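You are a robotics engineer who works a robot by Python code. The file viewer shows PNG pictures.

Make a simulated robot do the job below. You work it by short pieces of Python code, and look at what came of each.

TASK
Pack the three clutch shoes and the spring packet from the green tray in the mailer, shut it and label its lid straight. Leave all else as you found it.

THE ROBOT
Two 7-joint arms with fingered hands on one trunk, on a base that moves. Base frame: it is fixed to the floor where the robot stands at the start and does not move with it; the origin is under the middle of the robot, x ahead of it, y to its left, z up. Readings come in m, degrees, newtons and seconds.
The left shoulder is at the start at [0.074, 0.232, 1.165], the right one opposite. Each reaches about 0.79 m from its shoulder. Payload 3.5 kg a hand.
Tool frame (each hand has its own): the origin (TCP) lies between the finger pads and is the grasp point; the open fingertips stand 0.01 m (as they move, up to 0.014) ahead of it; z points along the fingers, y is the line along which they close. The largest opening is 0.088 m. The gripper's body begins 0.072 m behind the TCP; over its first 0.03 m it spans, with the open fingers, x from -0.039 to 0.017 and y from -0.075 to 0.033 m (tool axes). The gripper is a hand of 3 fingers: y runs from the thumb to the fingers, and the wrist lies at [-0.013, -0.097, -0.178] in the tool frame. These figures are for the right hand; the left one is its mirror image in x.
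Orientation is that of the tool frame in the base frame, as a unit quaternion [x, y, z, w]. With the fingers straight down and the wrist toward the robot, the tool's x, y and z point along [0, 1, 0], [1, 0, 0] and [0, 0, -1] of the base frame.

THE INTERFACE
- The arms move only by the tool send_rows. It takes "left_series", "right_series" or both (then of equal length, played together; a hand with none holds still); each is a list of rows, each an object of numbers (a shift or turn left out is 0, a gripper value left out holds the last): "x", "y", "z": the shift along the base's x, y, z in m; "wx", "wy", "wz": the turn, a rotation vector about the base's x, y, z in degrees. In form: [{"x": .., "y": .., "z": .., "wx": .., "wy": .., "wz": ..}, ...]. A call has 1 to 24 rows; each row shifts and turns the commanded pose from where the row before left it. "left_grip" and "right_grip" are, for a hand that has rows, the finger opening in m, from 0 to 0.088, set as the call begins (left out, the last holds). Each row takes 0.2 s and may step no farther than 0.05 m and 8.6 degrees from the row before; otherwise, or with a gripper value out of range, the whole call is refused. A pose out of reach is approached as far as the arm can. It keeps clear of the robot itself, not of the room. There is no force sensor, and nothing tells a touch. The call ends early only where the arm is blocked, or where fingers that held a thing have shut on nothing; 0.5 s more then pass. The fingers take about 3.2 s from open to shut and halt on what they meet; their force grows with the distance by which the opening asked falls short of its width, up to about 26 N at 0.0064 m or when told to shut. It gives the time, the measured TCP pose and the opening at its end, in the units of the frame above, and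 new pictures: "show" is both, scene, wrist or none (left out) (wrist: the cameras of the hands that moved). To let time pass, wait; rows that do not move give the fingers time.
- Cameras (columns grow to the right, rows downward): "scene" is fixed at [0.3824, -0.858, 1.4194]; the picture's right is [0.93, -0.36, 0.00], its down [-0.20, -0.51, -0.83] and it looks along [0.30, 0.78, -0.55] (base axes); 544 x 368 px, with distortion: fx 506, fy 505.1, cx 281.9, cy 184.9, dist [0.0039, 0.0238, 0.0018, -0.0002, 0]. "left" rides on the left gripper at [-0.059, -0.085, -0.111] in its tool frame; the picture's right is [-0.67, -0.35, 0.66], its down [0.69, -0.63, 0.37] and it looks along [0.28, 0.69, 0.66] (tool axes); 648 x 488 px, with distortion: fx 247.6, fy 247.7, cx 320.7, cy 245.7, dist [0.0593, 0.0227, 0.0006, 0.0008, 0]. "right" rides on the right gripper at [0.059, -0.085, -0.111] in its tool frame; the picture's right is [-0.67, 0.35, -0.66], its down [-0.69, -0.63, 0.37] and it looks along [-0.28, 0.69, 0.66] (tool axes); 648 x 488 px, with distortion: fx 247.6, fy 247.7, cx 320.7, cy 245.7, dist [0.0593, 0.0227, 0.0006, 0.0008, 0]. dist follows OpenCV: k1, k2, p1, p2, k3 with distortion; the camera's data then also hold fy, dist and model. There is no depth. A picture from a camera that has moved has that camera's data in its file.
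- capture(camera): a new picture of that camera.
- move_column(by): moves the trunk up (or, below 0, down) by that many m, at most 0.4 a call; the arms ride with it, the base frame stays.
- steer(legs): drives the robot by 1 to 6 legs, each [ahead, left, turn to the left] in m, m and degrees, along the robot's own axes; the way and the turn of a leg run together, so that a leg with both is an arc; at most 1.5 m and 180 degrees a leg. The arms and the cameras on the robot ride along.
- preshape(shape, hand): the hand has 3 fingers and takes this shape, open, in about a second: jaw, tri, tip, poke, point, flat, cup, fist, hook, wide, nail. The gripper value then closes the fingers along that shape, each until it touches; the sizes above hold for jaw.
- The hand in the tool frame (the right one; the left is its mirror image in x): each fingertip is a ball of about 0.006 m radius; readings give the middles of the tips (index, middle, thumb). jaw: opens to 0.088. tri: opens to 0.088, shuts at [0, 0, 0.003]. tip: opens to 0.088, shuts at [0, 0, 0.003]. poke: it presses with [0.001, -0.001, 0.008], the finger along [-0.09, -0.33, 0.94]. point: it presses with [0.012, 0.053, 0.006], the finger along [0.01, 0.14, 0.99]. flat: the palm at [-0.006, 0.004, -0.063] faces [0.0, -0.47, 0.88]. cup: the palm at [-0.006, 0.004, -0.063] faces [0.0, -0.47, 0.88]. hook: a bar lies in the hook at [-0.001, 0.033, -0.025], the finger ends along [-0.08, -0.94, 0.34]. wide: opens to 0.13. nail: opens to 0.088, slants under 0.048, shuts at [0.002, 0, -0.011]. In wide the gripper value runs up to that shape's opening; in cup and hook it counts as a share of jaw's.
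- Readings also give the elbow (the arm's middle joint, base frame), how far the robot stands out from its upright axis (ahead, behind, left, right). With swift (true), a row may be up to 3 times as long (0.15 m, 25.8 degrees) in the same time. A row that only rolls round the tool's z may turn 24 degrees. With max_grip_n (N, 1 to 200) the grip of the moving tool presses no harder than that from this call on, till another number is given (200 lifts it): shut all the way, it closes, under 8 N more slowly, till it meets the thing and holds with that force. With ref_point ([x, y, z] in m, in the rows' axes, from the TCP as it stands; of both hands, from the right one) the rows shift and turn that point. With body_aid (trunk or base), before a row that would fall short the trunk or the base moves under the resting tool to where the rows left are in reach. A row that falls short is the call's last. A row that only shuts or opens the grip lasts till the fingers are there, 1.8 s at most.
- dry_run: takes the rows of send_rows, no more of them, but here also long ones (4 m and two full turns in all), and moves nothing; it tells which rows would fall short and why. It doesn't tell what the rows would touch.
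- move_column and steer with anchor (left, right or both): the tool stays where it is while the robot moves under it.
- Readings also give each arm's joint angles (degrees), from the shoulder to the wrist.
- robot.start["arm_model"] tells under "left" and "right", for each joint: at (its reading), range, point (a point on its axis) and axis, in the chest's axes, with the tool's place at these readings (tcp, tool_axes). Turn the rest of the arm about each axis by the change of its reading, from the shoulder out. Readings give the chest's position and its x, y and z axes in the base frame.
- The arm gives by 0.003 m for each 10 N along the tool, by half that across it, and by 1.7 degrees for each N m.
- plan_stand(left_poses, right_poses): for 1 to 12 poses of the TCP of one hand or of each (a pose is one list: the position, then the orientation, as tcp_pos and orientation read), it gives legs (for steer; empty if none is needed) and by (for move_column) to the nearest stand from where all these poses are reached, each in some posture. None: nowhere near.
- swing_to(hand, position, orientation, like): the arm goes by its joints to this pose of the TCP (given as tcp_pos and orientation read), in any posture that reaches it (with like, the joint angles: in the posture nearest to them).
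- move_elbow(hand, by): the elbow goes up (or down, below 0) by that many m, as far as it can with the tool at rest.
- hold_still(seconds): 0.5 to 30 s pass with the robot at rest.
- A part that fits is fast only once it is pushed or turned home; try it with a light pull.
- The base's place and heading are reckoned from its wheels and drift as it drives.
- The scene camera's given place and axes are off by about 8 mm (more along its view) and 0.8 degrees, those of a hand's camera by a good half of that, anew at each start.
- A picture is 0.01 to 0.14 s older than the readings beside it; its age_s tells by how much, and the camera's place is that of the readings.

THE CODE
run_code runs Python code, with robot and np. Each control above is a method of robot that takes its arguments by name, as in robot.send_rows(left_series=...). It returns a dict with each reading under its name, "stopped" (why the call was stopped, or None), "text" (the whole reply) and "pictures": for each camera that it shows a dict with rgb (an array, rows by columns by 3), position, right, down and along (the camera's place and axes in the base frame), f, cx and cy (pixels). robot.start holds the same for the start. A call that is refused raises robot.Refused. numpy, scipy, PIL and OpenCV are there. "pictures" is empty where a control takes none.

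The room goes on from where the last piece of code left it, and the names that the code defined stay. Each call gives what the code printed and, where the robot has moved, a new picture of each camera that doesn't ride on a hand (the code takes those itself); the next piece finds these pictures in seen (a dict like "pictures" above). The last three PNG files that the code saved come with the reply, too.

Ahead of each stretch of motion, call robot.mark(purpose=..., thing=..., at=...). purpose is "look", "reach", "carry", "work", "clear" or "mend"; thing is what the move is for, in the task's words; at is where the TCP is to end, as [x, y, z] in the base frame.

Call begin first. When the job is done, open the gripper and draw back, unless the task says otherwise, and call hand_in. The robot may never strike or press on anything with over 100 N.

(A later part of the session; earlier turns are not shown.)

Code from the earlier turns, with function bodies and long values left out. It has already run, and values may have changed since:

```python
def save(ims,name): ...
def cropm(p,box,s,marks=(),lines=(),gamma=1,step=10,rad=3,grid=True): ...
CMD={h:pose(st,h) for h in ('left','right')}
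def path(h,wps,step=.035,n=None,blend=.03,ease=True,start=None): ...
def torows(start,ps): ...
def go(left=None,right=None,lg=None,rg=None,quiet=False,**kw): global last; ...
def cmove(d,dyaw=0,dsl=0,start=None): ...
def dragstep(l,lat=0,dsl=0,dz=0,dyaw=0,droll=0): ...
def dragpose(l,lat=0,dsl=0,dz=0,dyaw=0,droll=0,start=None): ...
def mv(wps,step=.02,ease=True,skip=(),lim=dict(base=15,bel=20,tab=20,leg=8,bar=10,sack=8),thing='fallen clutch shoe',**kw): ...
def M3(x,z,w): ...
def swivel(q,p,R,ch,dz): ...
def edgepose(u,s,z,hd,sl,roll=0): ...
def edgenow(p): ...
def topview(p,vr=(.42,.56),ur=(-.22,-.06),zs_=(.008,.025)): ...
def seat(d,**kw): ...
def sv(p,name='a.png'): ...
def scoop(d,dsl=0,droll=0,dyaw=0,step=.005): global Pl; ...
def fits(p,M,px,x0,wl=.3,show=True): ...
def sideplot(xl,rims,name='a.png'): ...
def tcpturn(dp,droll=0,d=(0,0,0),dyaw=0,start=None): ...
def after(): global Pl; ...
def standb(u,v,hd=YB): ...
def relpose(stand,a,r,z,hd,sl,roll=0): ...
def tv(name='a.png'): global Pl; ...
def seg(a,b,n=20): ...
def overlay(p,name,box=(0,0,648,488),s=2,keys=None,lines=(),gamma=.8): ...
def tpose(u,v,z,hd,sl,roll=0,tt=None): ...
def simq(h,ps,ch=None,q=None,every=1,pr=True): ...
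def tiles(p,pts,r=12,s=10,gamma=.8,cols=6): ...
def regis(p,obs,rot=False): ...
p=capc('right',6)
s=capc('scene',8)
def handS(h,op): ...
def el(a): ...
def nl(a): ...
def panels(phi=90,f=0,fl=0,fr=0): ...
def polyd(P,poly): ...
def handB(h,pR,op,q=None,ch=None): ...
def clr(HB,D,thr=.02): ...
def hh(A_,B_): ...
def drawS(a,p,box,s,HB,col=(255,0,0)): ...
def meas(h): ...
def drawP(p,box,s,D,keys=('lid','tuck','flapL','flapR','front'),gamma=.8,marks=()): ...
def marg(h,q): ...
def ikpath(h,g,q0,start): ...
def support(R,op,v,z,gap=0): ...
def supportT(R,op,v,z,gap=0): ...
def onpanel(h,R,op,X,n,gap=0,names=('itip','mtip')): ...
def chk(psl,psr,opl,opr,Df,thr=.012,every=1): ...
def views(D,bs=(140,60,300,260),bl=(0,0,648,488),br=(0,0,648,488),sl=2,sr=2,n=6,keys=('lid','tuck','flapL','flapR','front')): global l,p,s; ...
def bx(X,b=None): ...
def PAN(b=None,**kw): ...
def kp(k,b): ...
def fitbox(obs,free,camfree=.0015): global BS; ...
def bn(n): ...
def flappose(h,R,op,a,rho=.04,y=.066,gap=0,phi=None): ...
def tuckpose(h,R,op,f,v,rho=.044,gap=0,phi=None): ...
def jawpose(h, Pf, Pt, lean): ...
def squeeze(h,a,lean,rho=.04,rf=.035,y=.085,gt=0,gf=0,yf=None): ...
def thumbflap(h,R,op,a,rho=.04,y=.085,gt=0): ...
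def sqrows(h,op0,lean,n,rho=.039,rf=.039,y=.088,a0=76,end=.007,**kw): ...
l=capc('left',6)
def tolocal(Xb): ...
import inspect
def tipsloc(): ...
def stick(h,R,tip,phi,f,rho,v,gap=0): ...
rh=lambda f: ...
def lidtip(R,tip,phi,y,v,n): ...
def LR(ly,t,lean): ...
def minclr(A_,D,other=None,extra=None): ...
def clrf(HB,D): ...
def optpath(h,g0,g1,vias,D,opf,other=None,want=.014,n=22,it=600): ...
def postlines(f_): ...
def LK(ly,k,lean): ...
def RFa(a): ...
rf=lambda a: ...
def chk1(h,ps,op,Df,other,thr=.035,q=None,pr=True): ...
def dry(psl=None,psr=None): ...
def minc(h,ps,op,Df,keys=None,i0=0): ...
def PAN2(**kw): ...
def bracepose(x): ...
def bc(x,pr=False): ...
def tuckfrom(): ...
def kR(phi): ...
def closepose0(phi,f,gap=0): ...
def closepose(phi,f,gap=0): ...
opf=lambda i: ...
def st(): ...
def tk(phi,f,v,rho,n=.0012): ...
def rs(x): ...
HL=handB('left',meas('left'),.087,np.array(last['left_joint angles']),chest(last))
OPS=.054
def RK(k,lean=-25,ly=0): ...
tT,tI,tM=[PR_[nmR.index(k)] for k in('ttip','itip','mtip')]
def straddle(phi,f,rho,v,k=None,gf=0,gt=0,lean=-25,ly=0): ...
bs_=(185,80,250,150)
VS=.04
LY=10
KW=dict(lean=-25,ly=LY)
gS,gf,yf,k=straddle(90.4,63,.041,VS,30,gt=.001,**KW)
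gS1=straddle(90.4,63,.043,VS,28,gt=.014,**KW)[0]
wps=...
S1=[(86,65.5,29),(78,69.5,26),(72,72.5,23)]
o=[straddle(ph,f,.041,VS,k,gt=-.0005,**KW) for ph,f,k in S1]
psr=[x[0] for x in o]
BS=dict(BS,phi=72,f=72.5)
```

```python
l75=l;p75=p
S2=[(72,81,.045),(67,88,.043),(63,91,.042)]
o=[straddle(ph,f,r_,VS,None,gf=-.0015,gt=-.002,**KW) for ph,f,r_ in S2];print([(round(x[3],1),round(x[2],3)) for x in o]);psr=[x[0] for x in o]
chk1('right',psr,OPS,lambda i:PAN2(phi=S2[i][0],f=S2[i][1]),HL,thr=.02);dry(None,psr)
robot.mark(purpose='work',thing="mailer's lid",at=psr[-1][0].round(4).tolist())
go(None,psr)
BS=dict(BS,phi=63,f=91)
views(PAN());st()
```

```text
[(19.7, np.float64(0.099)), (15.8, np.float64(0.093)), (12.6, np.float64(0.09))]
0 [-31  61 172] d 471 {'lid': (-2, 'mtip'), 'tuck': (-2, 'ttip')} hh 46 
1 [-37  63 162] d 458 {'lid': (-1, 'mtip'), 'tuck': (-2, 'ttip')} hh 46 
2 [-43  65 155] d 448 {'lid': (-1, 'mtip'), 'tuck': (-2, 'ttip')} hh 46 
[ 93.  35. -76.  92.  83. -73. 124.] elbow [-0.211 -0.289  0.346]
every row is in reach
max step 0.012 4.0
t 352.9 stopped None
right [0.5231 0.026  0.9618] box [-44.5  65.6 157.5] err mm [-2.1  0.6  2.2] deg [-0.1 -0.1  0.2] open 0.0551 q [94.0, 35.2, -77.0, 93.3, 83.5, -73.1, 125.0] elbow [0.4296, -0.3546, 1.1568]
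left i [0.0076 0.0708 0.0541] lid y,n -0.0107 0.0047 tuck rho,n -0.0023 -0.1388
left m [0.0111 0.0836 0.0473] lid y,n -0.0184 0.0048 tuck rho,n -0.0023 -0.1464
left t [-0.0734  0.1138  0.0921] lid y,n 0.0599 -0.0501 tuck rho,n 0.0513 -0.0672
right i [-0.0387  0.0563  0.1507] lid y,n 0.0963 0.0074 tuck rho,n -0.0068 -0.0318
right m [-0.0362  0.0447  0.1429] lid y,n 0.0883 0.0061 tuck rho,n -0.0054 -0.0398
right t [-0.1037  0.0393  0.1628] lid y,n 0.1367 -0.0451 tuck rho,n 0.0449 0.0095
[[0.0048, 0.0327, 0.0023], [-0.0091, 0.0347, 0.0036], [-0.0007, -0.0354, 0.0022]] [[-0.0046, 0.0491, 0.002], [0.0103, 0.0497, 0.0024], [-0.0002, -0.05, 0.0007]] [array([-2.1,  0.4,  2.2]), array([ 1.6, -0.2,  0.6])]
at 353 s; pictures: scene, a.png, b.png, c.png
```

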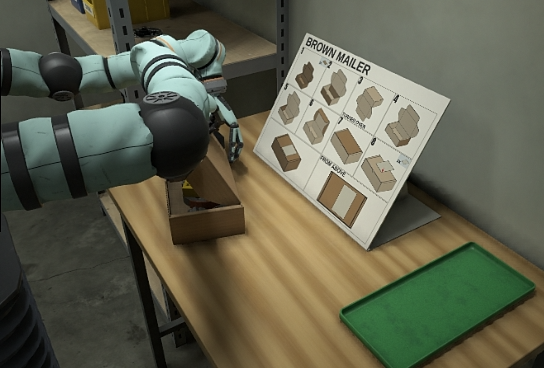

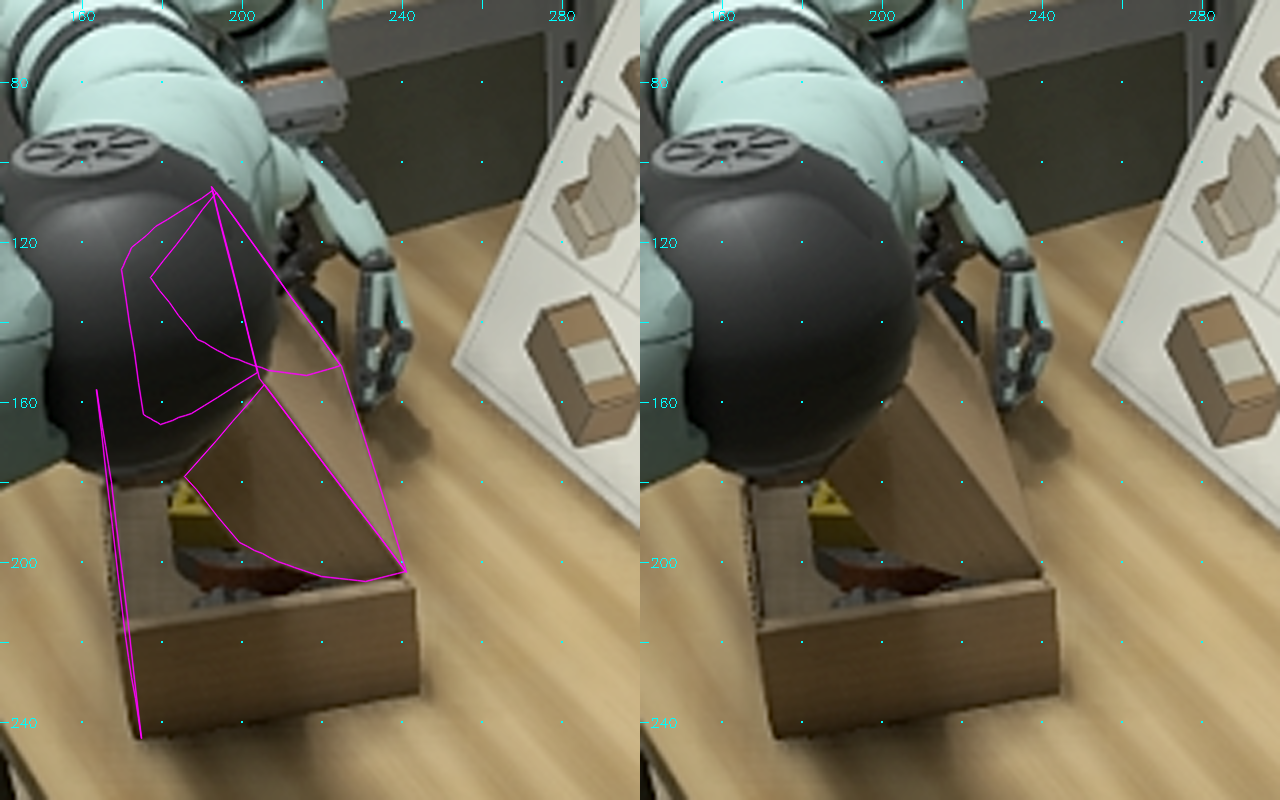

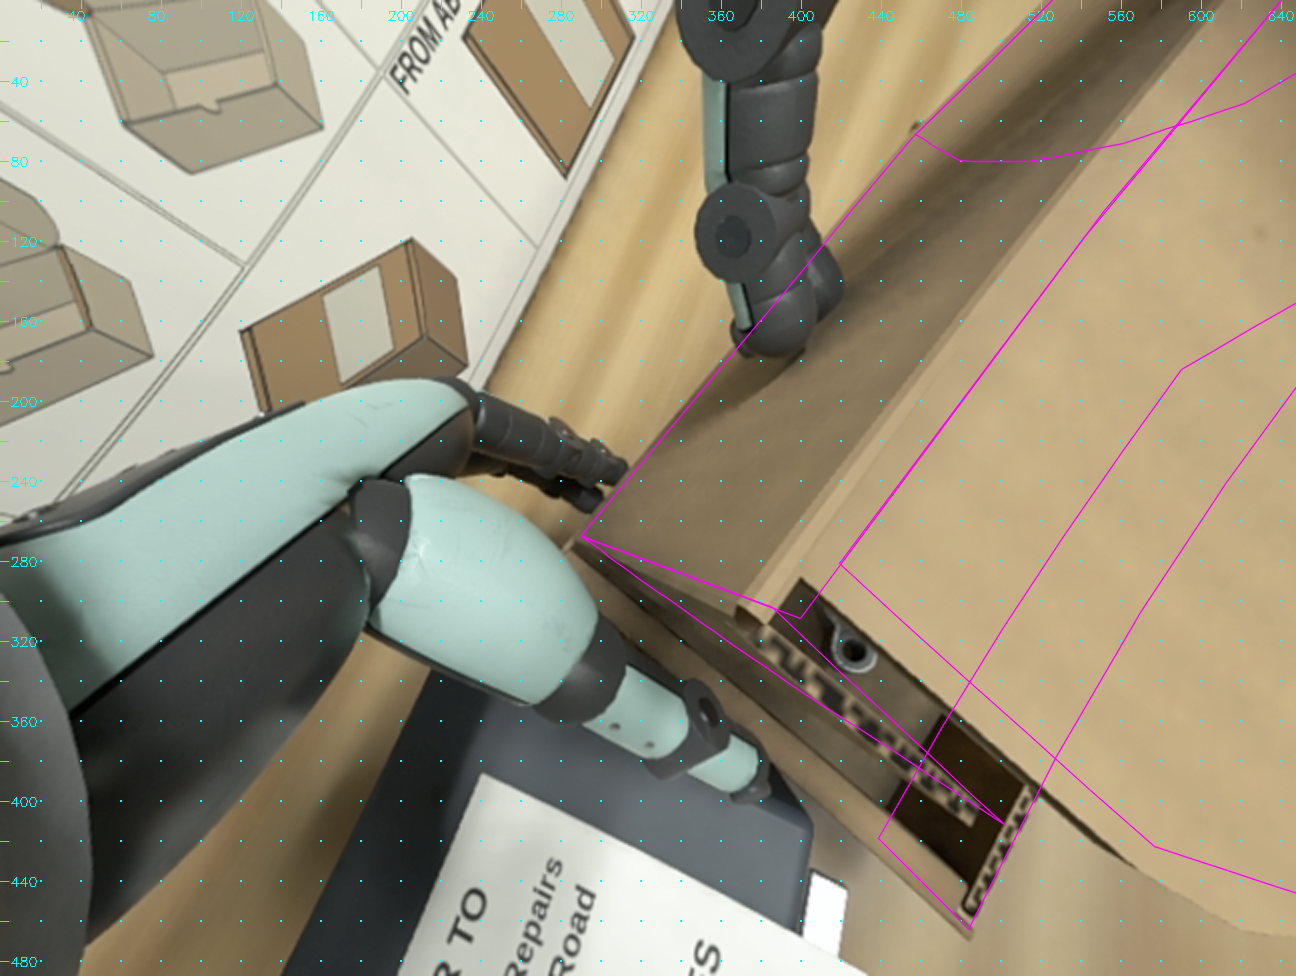

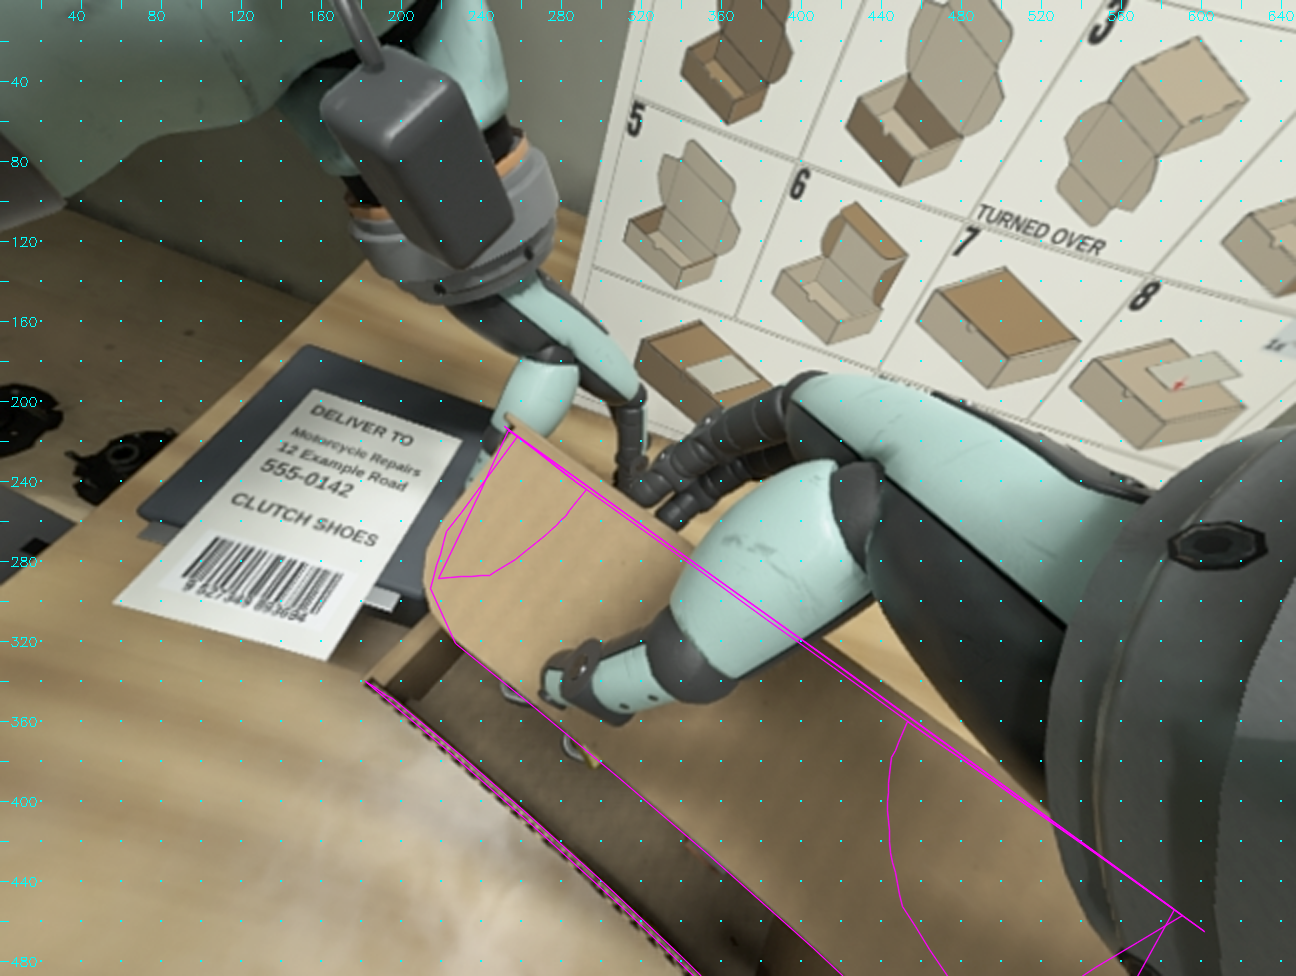

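```python
S3=[(58,92,.0415),(50,94,.040),(42,97,.0385),(35.5,100.5,.0375),(32,103,.037)]
o=[straddle(ph,f,r_,VS,None,gf=-.0015,gt=-.003,**KW) for ph,f,r_ in S3];print([(round(x[3],1),round(x[2],3)) for x in o]);psr=[x[0] for x in o]
chk1('right',psr,OPS,lambda i:PAN2(phi=S3[i][0],f=S3[i][1]),HL,thr=.03);dry(None,psr)
rows=torows(CMD['right'],psr);assert max(np.linalg.norm([r_['w'+a] for a in 'xyz']) for r_ in rows)<8.6
robot.mark(purpose='work',thing="mailer's lid",at=psr[-1][0].round(4).tolist())
go(None,psr)
BS=dict(BS,phi=32,f=103)
views(PAN());st()
```

```text
[(8.2, np.float64(0.088)), (1.9, np.float64(0.085)), (-4.4, np.float64(0.081)), (-9.6, np.float64(0.078)), (-12.4, np.float64(0.076))]
0 [-49  67 148] d 436 {'lid': (-1, 'mtip'), 'tuck': (-3, 'ttip')} hh 46 
1 [-58  70 136] d 421 {'lid': (-1, 'mtip'), 'tuck': (-3, 'ttip')} hh 46 
2 [-64  72 122] d 410 {'lid': (-2, 'mtip'), 'tuck': (-3, 'ttip')} hh 46 
3 [-68  73 111] d 405 {'lid': (-2, 'mtip'), 'tuck': (-3, 'ttip')} hh 47 
4 [-69  73 105] d 404 {'lid': (-1, 'mtip'), 'tuck': (-3, 'ttip'), 'front': (29, 'ttip')} hh 47 
[ 86.  29. -83. 105.  50. -90. 147.] elbow [-0.214 -0.271  0.295]
every row is in reach
max step 0.015 6.3
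t 354.4 stopped None
right [0.4953 0.0294 0.9125] box [-71.   74.5 108.2] err mm [-2.2  0.8  3.6] deg [-0.1 -0.   0.3] open 0.054 q [90.1, 29.1, -87.6, 105.6, 51.3, -89.0, 150.7] elbow [0.4239, -0.334, 1.1263]
left i [0.0064 0.0711 0.0542] lid y,n -0.0106 -0.002 tuck rho,n 0.0332 -0.1346
left m [0.01   0.084  0.0474] lid y,n -0.0172 -0.0058 tuck rho,n 0.0383 -0.1402
left t [-0.0745  0.1142  0.0922] lid y,n 0.0782 -0.0126 tuck rho,n 0.0235 -0.0457
right i [-0.0667  0.0565  0.1149] lid y,n 0.0836 0.0107 tuck rho,n -0.0005 -0.0457
right m [-0.0628  0.045   0.1087] lid y,n 0.077 0.0075 tuck rho,n 0.0041 -0.0513
right t [-0.1301  0.04    0.0991] lid y,n 0.129 -0.0363 tuck rho,n 0.0352 0.0091
[[0.0048, 0.0327, 0.0023], [-0.0088, 0.033, 0.0035], [-0.0001, -0.0346, 0.002]] [[-0.0046, 0.0491, 0.002], [0.0103, 0.0497, 0.0024], [-0.0002, -0.05, 0.0007]] [array([-2.3,  0.5,  3.6]), array([0.5, 0.2, 0.7])]
at 354 s; pictures: scene, a.png, b.png, c.png
```

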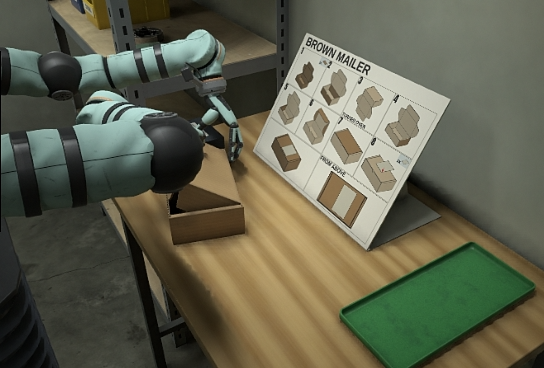

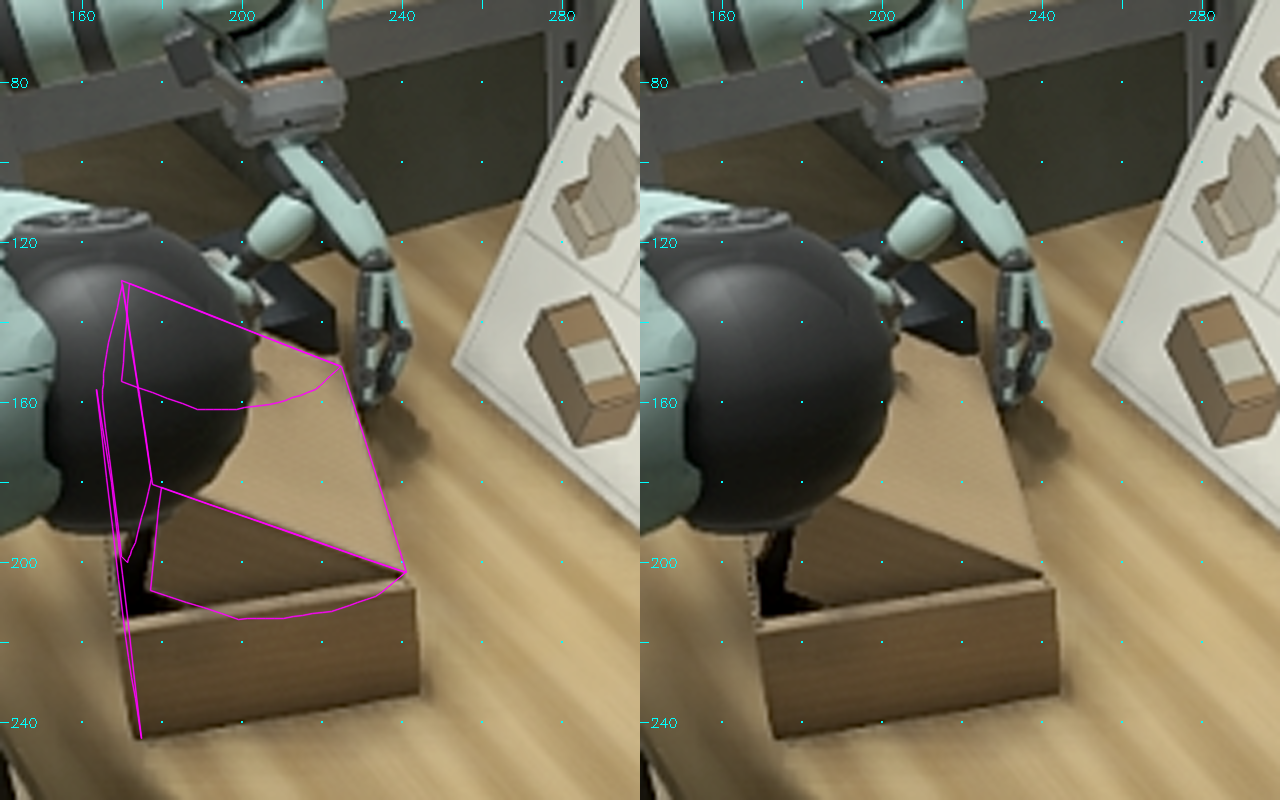

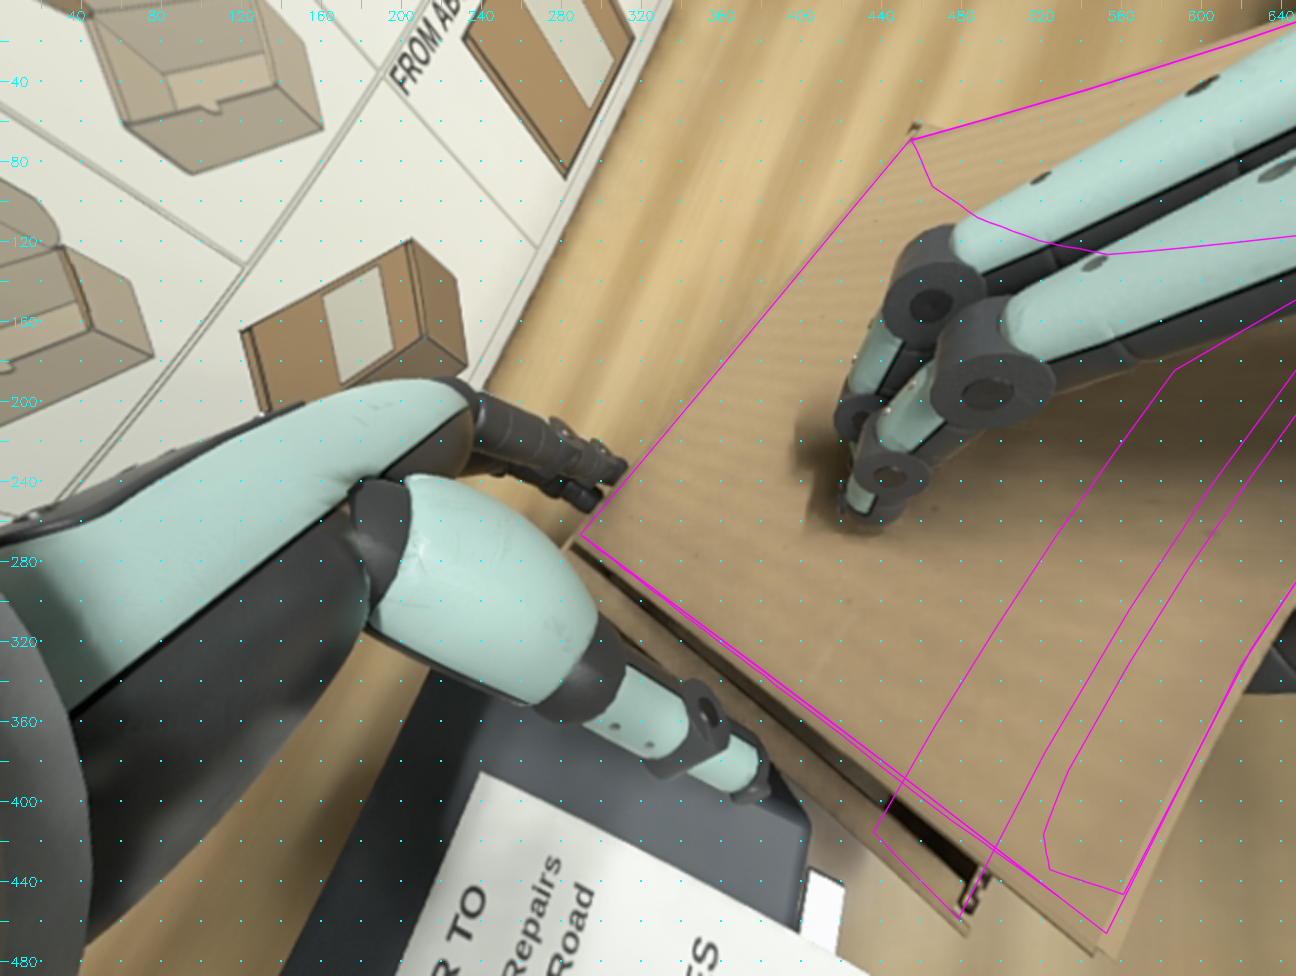

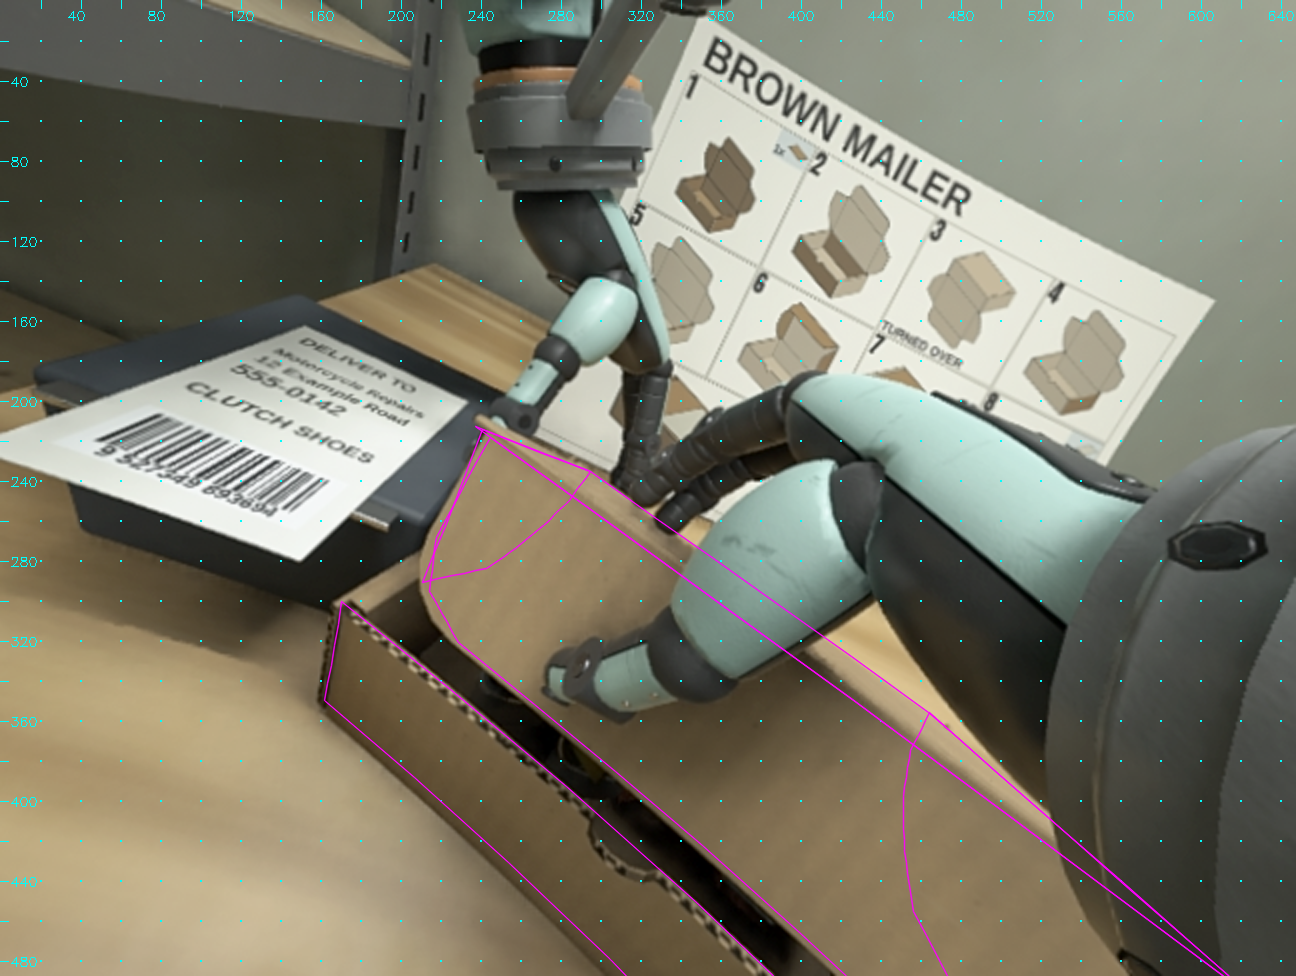

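```python
S4=[(30.5,110,.037),(27.5,112,.037)]
o=[straddle(ph,f,r_,VS,None,gf=-.0015,gt=-.0035,**KW) for ph,f,r_ in S4];print([(round(x[3],1),round(x[2],3)) for x in o]);psr=[x[0] for x in o]
chk1('right',psr,OPS,lambda i:PAN2(phi=S4[i][0],f=108),HL,thr=.03)
robot.mark(purpose='work',thing="mailer's lid",at=psr[-1][0].round(4).tolist())
go(None,psr)
BS=dict(BS,phi=28,f=108)
views(PAN(),bs=(150,160,210,240),br=(140,190,460,488),sr=3);st()
save([drawP(s,(150,170,200,230),10,PAN()),cropm(s,(150,170,200,230),10,step=10,gamma=.55)],'a.png')
```

```text
[(-12.9, np.float64(0.07)), (-15.5, np.float64(0.069))]
0 [-65  72 100] d 407 {'lid': (-1, 'mtip'), 'tuck': (-5, 'ttip'), 'front': (25, 'ttip')} hh 47 
1 [-66  72  95] d 407 {'lid': (-1, 'mtip'), 'tuck': (-6, 'ttip'), 'front': (18, 'ttip')} hh 48 
[ 86.  28. -86. 104.  46. -91. 149.] elbow [-0.214 -0.266  0.294]
t 355.1 stopped None
right [0.4976 0.0282 0.902 ] box [-69.   72.9  97.7] err mm [-3.2 -0.   3.1] deg [-0.  -0.1  0.3] open 0.0536 q [88.7, 27.9, -89.0, 104.9, 47.2, -90.4, 151.6] elbow [0.4253, -0.3343, 1.114]
left i [0.0063 0.0709 0.0543] lid y,n -0.0103 -0.0027 tuck rho,n 0.0453 -0.1307
left m [0.0099 0.0838 0.0475] lid y,n -0.0166 -0.007 tuck rho,n 0.0513 -0.1354
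left t [-0.0746  0.1139  0.0923] lid y,n 0.079 -0.0071 tuck rho,n 0.0219 -0.0444
right i [-0.0647  0.0556  0.1061] lid y,n 0.0767 0.0097 tuck rho,n 0.0066 -0.0518
right m [-0.0605  0.044   0.1001] lid y,n 0.0702 0.0064 tuck rho,n 0.0117 -0.0569
right t [-0.1272  0.0391  0.0867] lid y,n 0.1228 -0.0367 tuck rho,n 0.0365 0.0064
[[0.0048, 0.0327, 0.0023], [-0.0088, 0.033, 0.0035], [-0.0001, -0.0346, 0.002]] [[-0.0046, 0.0491, 0.002], [0.0103, 0.0497, 0.0024], [-0.0002, -0.05, 0.0007]] [array([-3.1, -0.4,  3.1]), array([ 0.4, -0. ,  0.8])]
at 355 s; pictures: scene, b.png, c.png, a.png
```

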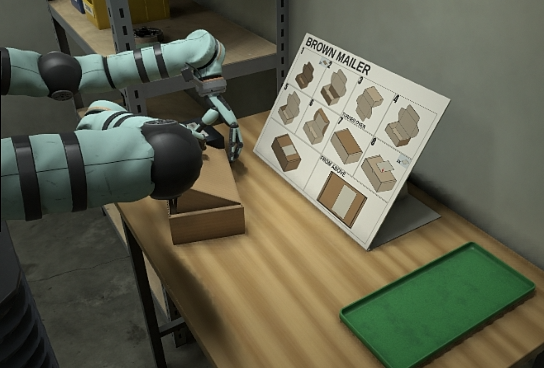

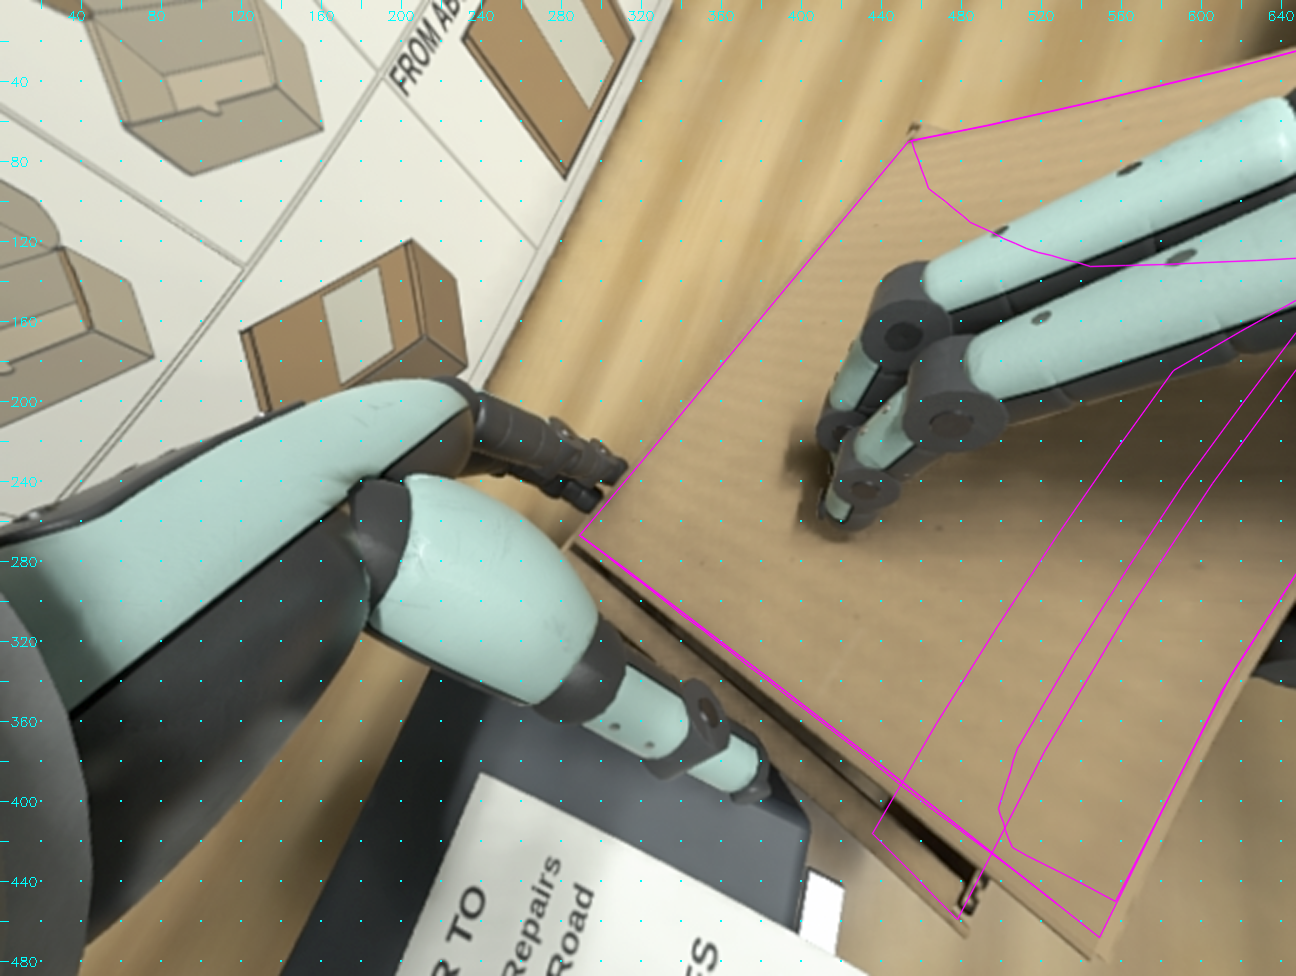

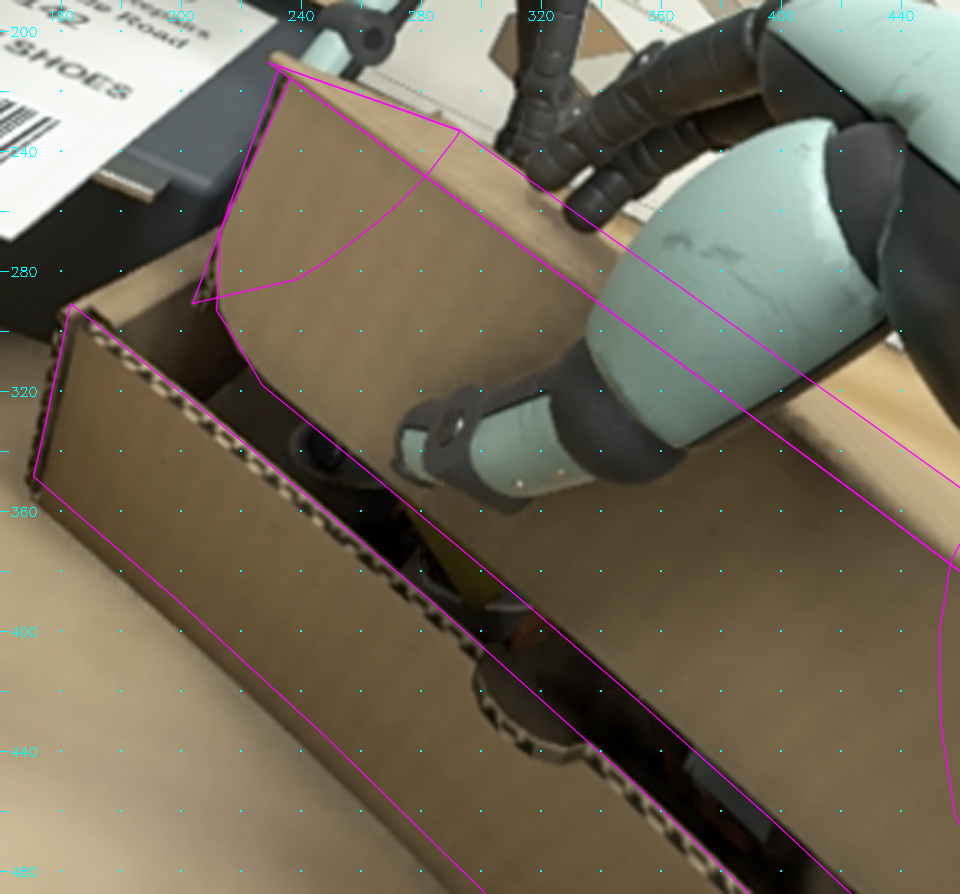

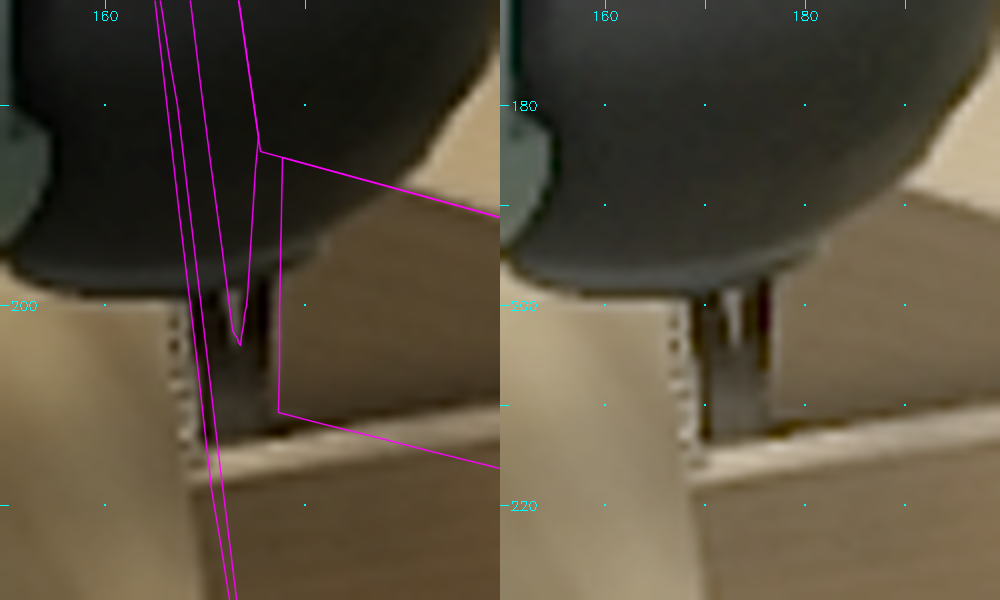

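```python
S5=[(23.5,109.5,.037),(19.5,104,.0365)]
o=[straddle(ph,f,r_,VS,None,gf=-.0015,gt=-.003,**KW) for ph,f,r_ in S5];print([(round(x[3],1),round(x[2],3)) for x in o]);psr=[x[0] for x in o]
chk1('right',psr,OPS,lambda i:PAN2(phi=S5[i][0],f=S5[i][1]),HL,thr=.03)
robot.mark(purpose='work',thing="mailer's lid",at=psr[-1][0].round(4).tolist())
go(None,psr)
BS=dict(BS,phi=20.5,f=102)
views(PAN(),bs=(150,160,210,240),br=(120,190,460,488),sr=3);st()
```

```text
[(-20.1, np.float64(0.071)), (-24.3, np.float64(0.075))]
0 [-70  74  89] d 405 {'lid': (-1, 'mtip'), 'tuck': (-3, 'ttip'), 'front': (9, 'ttip')} hh 47 
1 [-75  75  83] d 404 {'lid': (-1, 'mtip'), 'tuck': (-3, 'ttip'), 'front': (1, 'ttip')} hh 47 
[ 83.  25. -89. 105.  38. -99. 154.] elbow [-0.218 -0.255  0.271]
t 356.0 stopped None
right [0.4904 0.0295 0.8892] box [-75.8  75.6  84.9] err mm [-0.9  0.2  1.5] deg [-0.1  0.1  0.2] open 0.0533 q [82.3, 24.4, -88.2, 105.5, 38.2, -100.7, 153.1] elbow [0.4149, -0.3236, 1.0717]
left i [0.0074 0.0704 0.0532] lid y,n -0.0113 -0.0047 tuck rho,n 0.0335 -0.1352
left m [0.011  0.0832 0.0464] lid y,n -0.017 -0.0097 tuck rho,n 0.0397 -0.1398
left t [-0.0735  0.1134  0.0912] lid y,n 0.0778 0.0026 tuck rho,n 0.0079 -0.0496
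right i [-0.0735  0.056   0.0977] lid y,n 0.0801 0.0087 tuck rho,n 0.0015 -0.0486
right m [-0.0651  0.044   0.0926] lid y,n 0.0705 0.0069 tuck rho,n 0.0052 -0.0577
right t [-0.1295  0.0403  0.0688] lid y,n 0.1224 -0.038 tuck rho,n 0.0384 0.0025
[[0.0048, 0.0327, 0.0023], [-0.0102, 0.0361, 0.0042], [-0.0005, -0.032, 0.0036]] [[-0.0046, 0.0491, 0.002], [0.0103, 0.0497, 0.0024], [-0.0002, -0.05, 0.0007]] [array([-0.9,  0.1,  1.5]), array([ 1.5, -0.6, -0.3])]
at 356 s; pictures: scene, a.png, b.png, c.png
```

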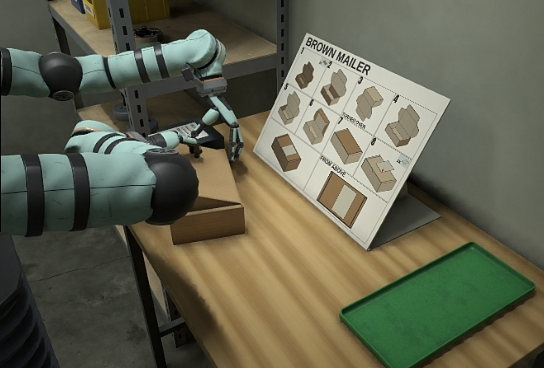

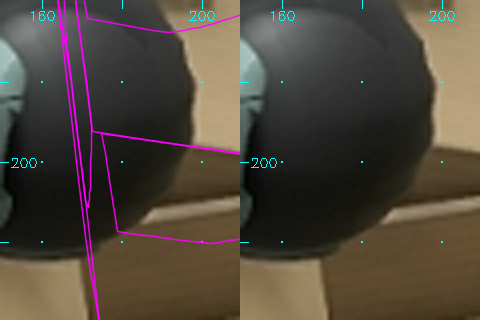

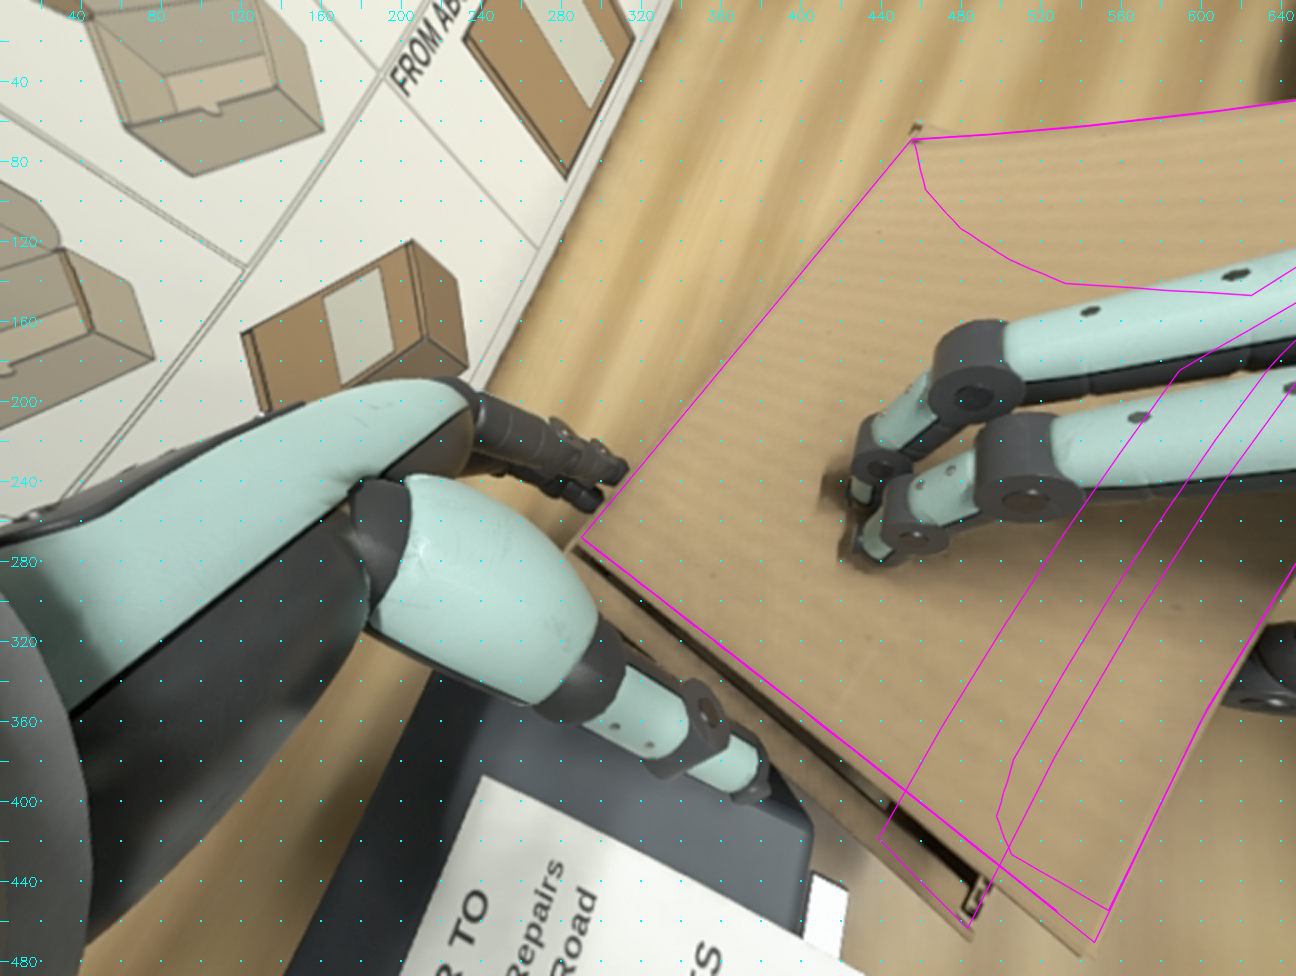

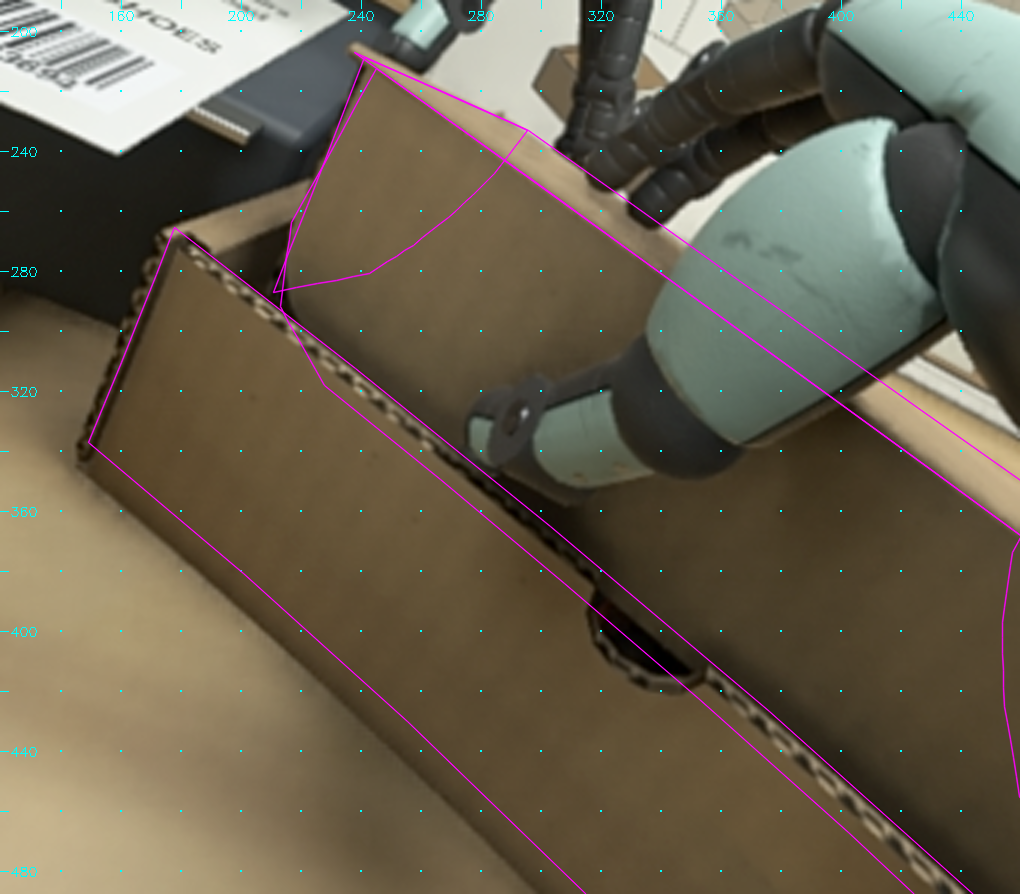

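```python
S6=[(18.5,.083,-22,.0015),(14.5,.094,-18,.002),(9.5,.103,-14,.0025),(4.5,.108,-11,.003),(1,.110,-9,.003),(0,.110,-9,.004)]
psr=[lidtip(RK(k,**KW),tM,ph,y,.044,.0075-pre) for ph,y,k,pre in S6]
chk1('right',psr,OPS,lambda i:PAN2(phi=S6[i][0],f=90+S6[i][0]*.5),HL,thr=.03);dry(None,psr)
robot.mark(purpose='work',thing="mailer's lid",at=psr[-1][0].round(4).tolist())
go(None,psr,rg=.058)
BS=dict(BS,phi=0,f=90)
views(PAN(),br=(100,150,560,488),sr=3,keys=('lid','front'));st()
```

```text
0 [-85  79  87] d 398 {'lid': (-2, 'mtip'), 'tuck': (6, 'ttip'), 'front': (9, 'ttip')} hh 47 
1 [-98  83  86] d 393 {'lid': (-2, 'mtip'), 'tuck': (20, 'ttip'), 'front': (21, 'ttip')} hh 50 
2 [-109   86   82] d 391 {'lid': (-2, 'mtip'), 'tuck': (15, 'itip'), 'front': (30, 'mtip')} hh 54 
3 [-115   88   74] d 391 {'lid': (-3, 'mtip'), 'tuck': (11, 'itip'), 'front': (19, 'mtip')} hh 57 
4 [-117   89   69] d 393 {'lid': (-3, 'mtip'), 'tuck': (10, 'itip'), 'front': (14, 'mtip')} hh 58 
5 [-117   89   66] d 394 {'lid': (-4, 'mtip'), 'tuck': (10, 'itip'), 'front': (12, 'itip')} hh 58 
[  71.   23.  -76.  107.   45. -101.  145.] elbow [-0.237 -0.263  0.217]
every row is in reach
max step 0.013 4.0
t 357.5 stopped None
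right [0.4458 0.035  0.8715] box [-118.4   89.8   67.2] err mm [-1.1  0.3  1.1] deg [ 0.1 -0.1  0.1] open 0.0619 q [76.1, 23.4, -80.4, 108.1, 47.2, -99.5, 150.0] elbow [0.4061, -0.3295, 1.0426]
left i [0.0072 0.0706 0.0529] lid y,n -0.0087 -0.0086 tuck rho,n 0.0086 -0.1367
left m [0.0108 0.0835 0.0461] lid y,n -0.0123 -0.0154 tuck rho,n 0.0154 -0.1403
left t [-0.0737  0.1136  0.0909] lid y,n 0.0722 0.0294 tuck rho,n -0.0294 -0.0558
right i [-0.1143  0.057   0.0708] lid y,n 0.1128 0.0093 tuck rho,n -0.0093 -0.0152
right m [-0.1112  0.0441  0.0675] lid y,n 0.1097 0.006 tuck rho,n -0.006 -0.0183
right t [-0.1812  0.0403  0.0586] lid y,n 0.1797 -0.0029 tuck rho,n 0.0029 0.0517
[[0.0046, 0.0344, 0.004], [-0.0089, 0.0346, 0.0017], [-0.0002, -0.0355, 0.0033]] [[-0.0046, 0.0491, 0.002], [0.0103, 0.0497, 0.0024], [-0.0002, -0.05, 0.0007]] [array([-1.2,  0.2,  1.1]), array([ 1.2, -0.4, -0.6])]
at 358 s; pictures: scene, a.png, b.png, c.png
```

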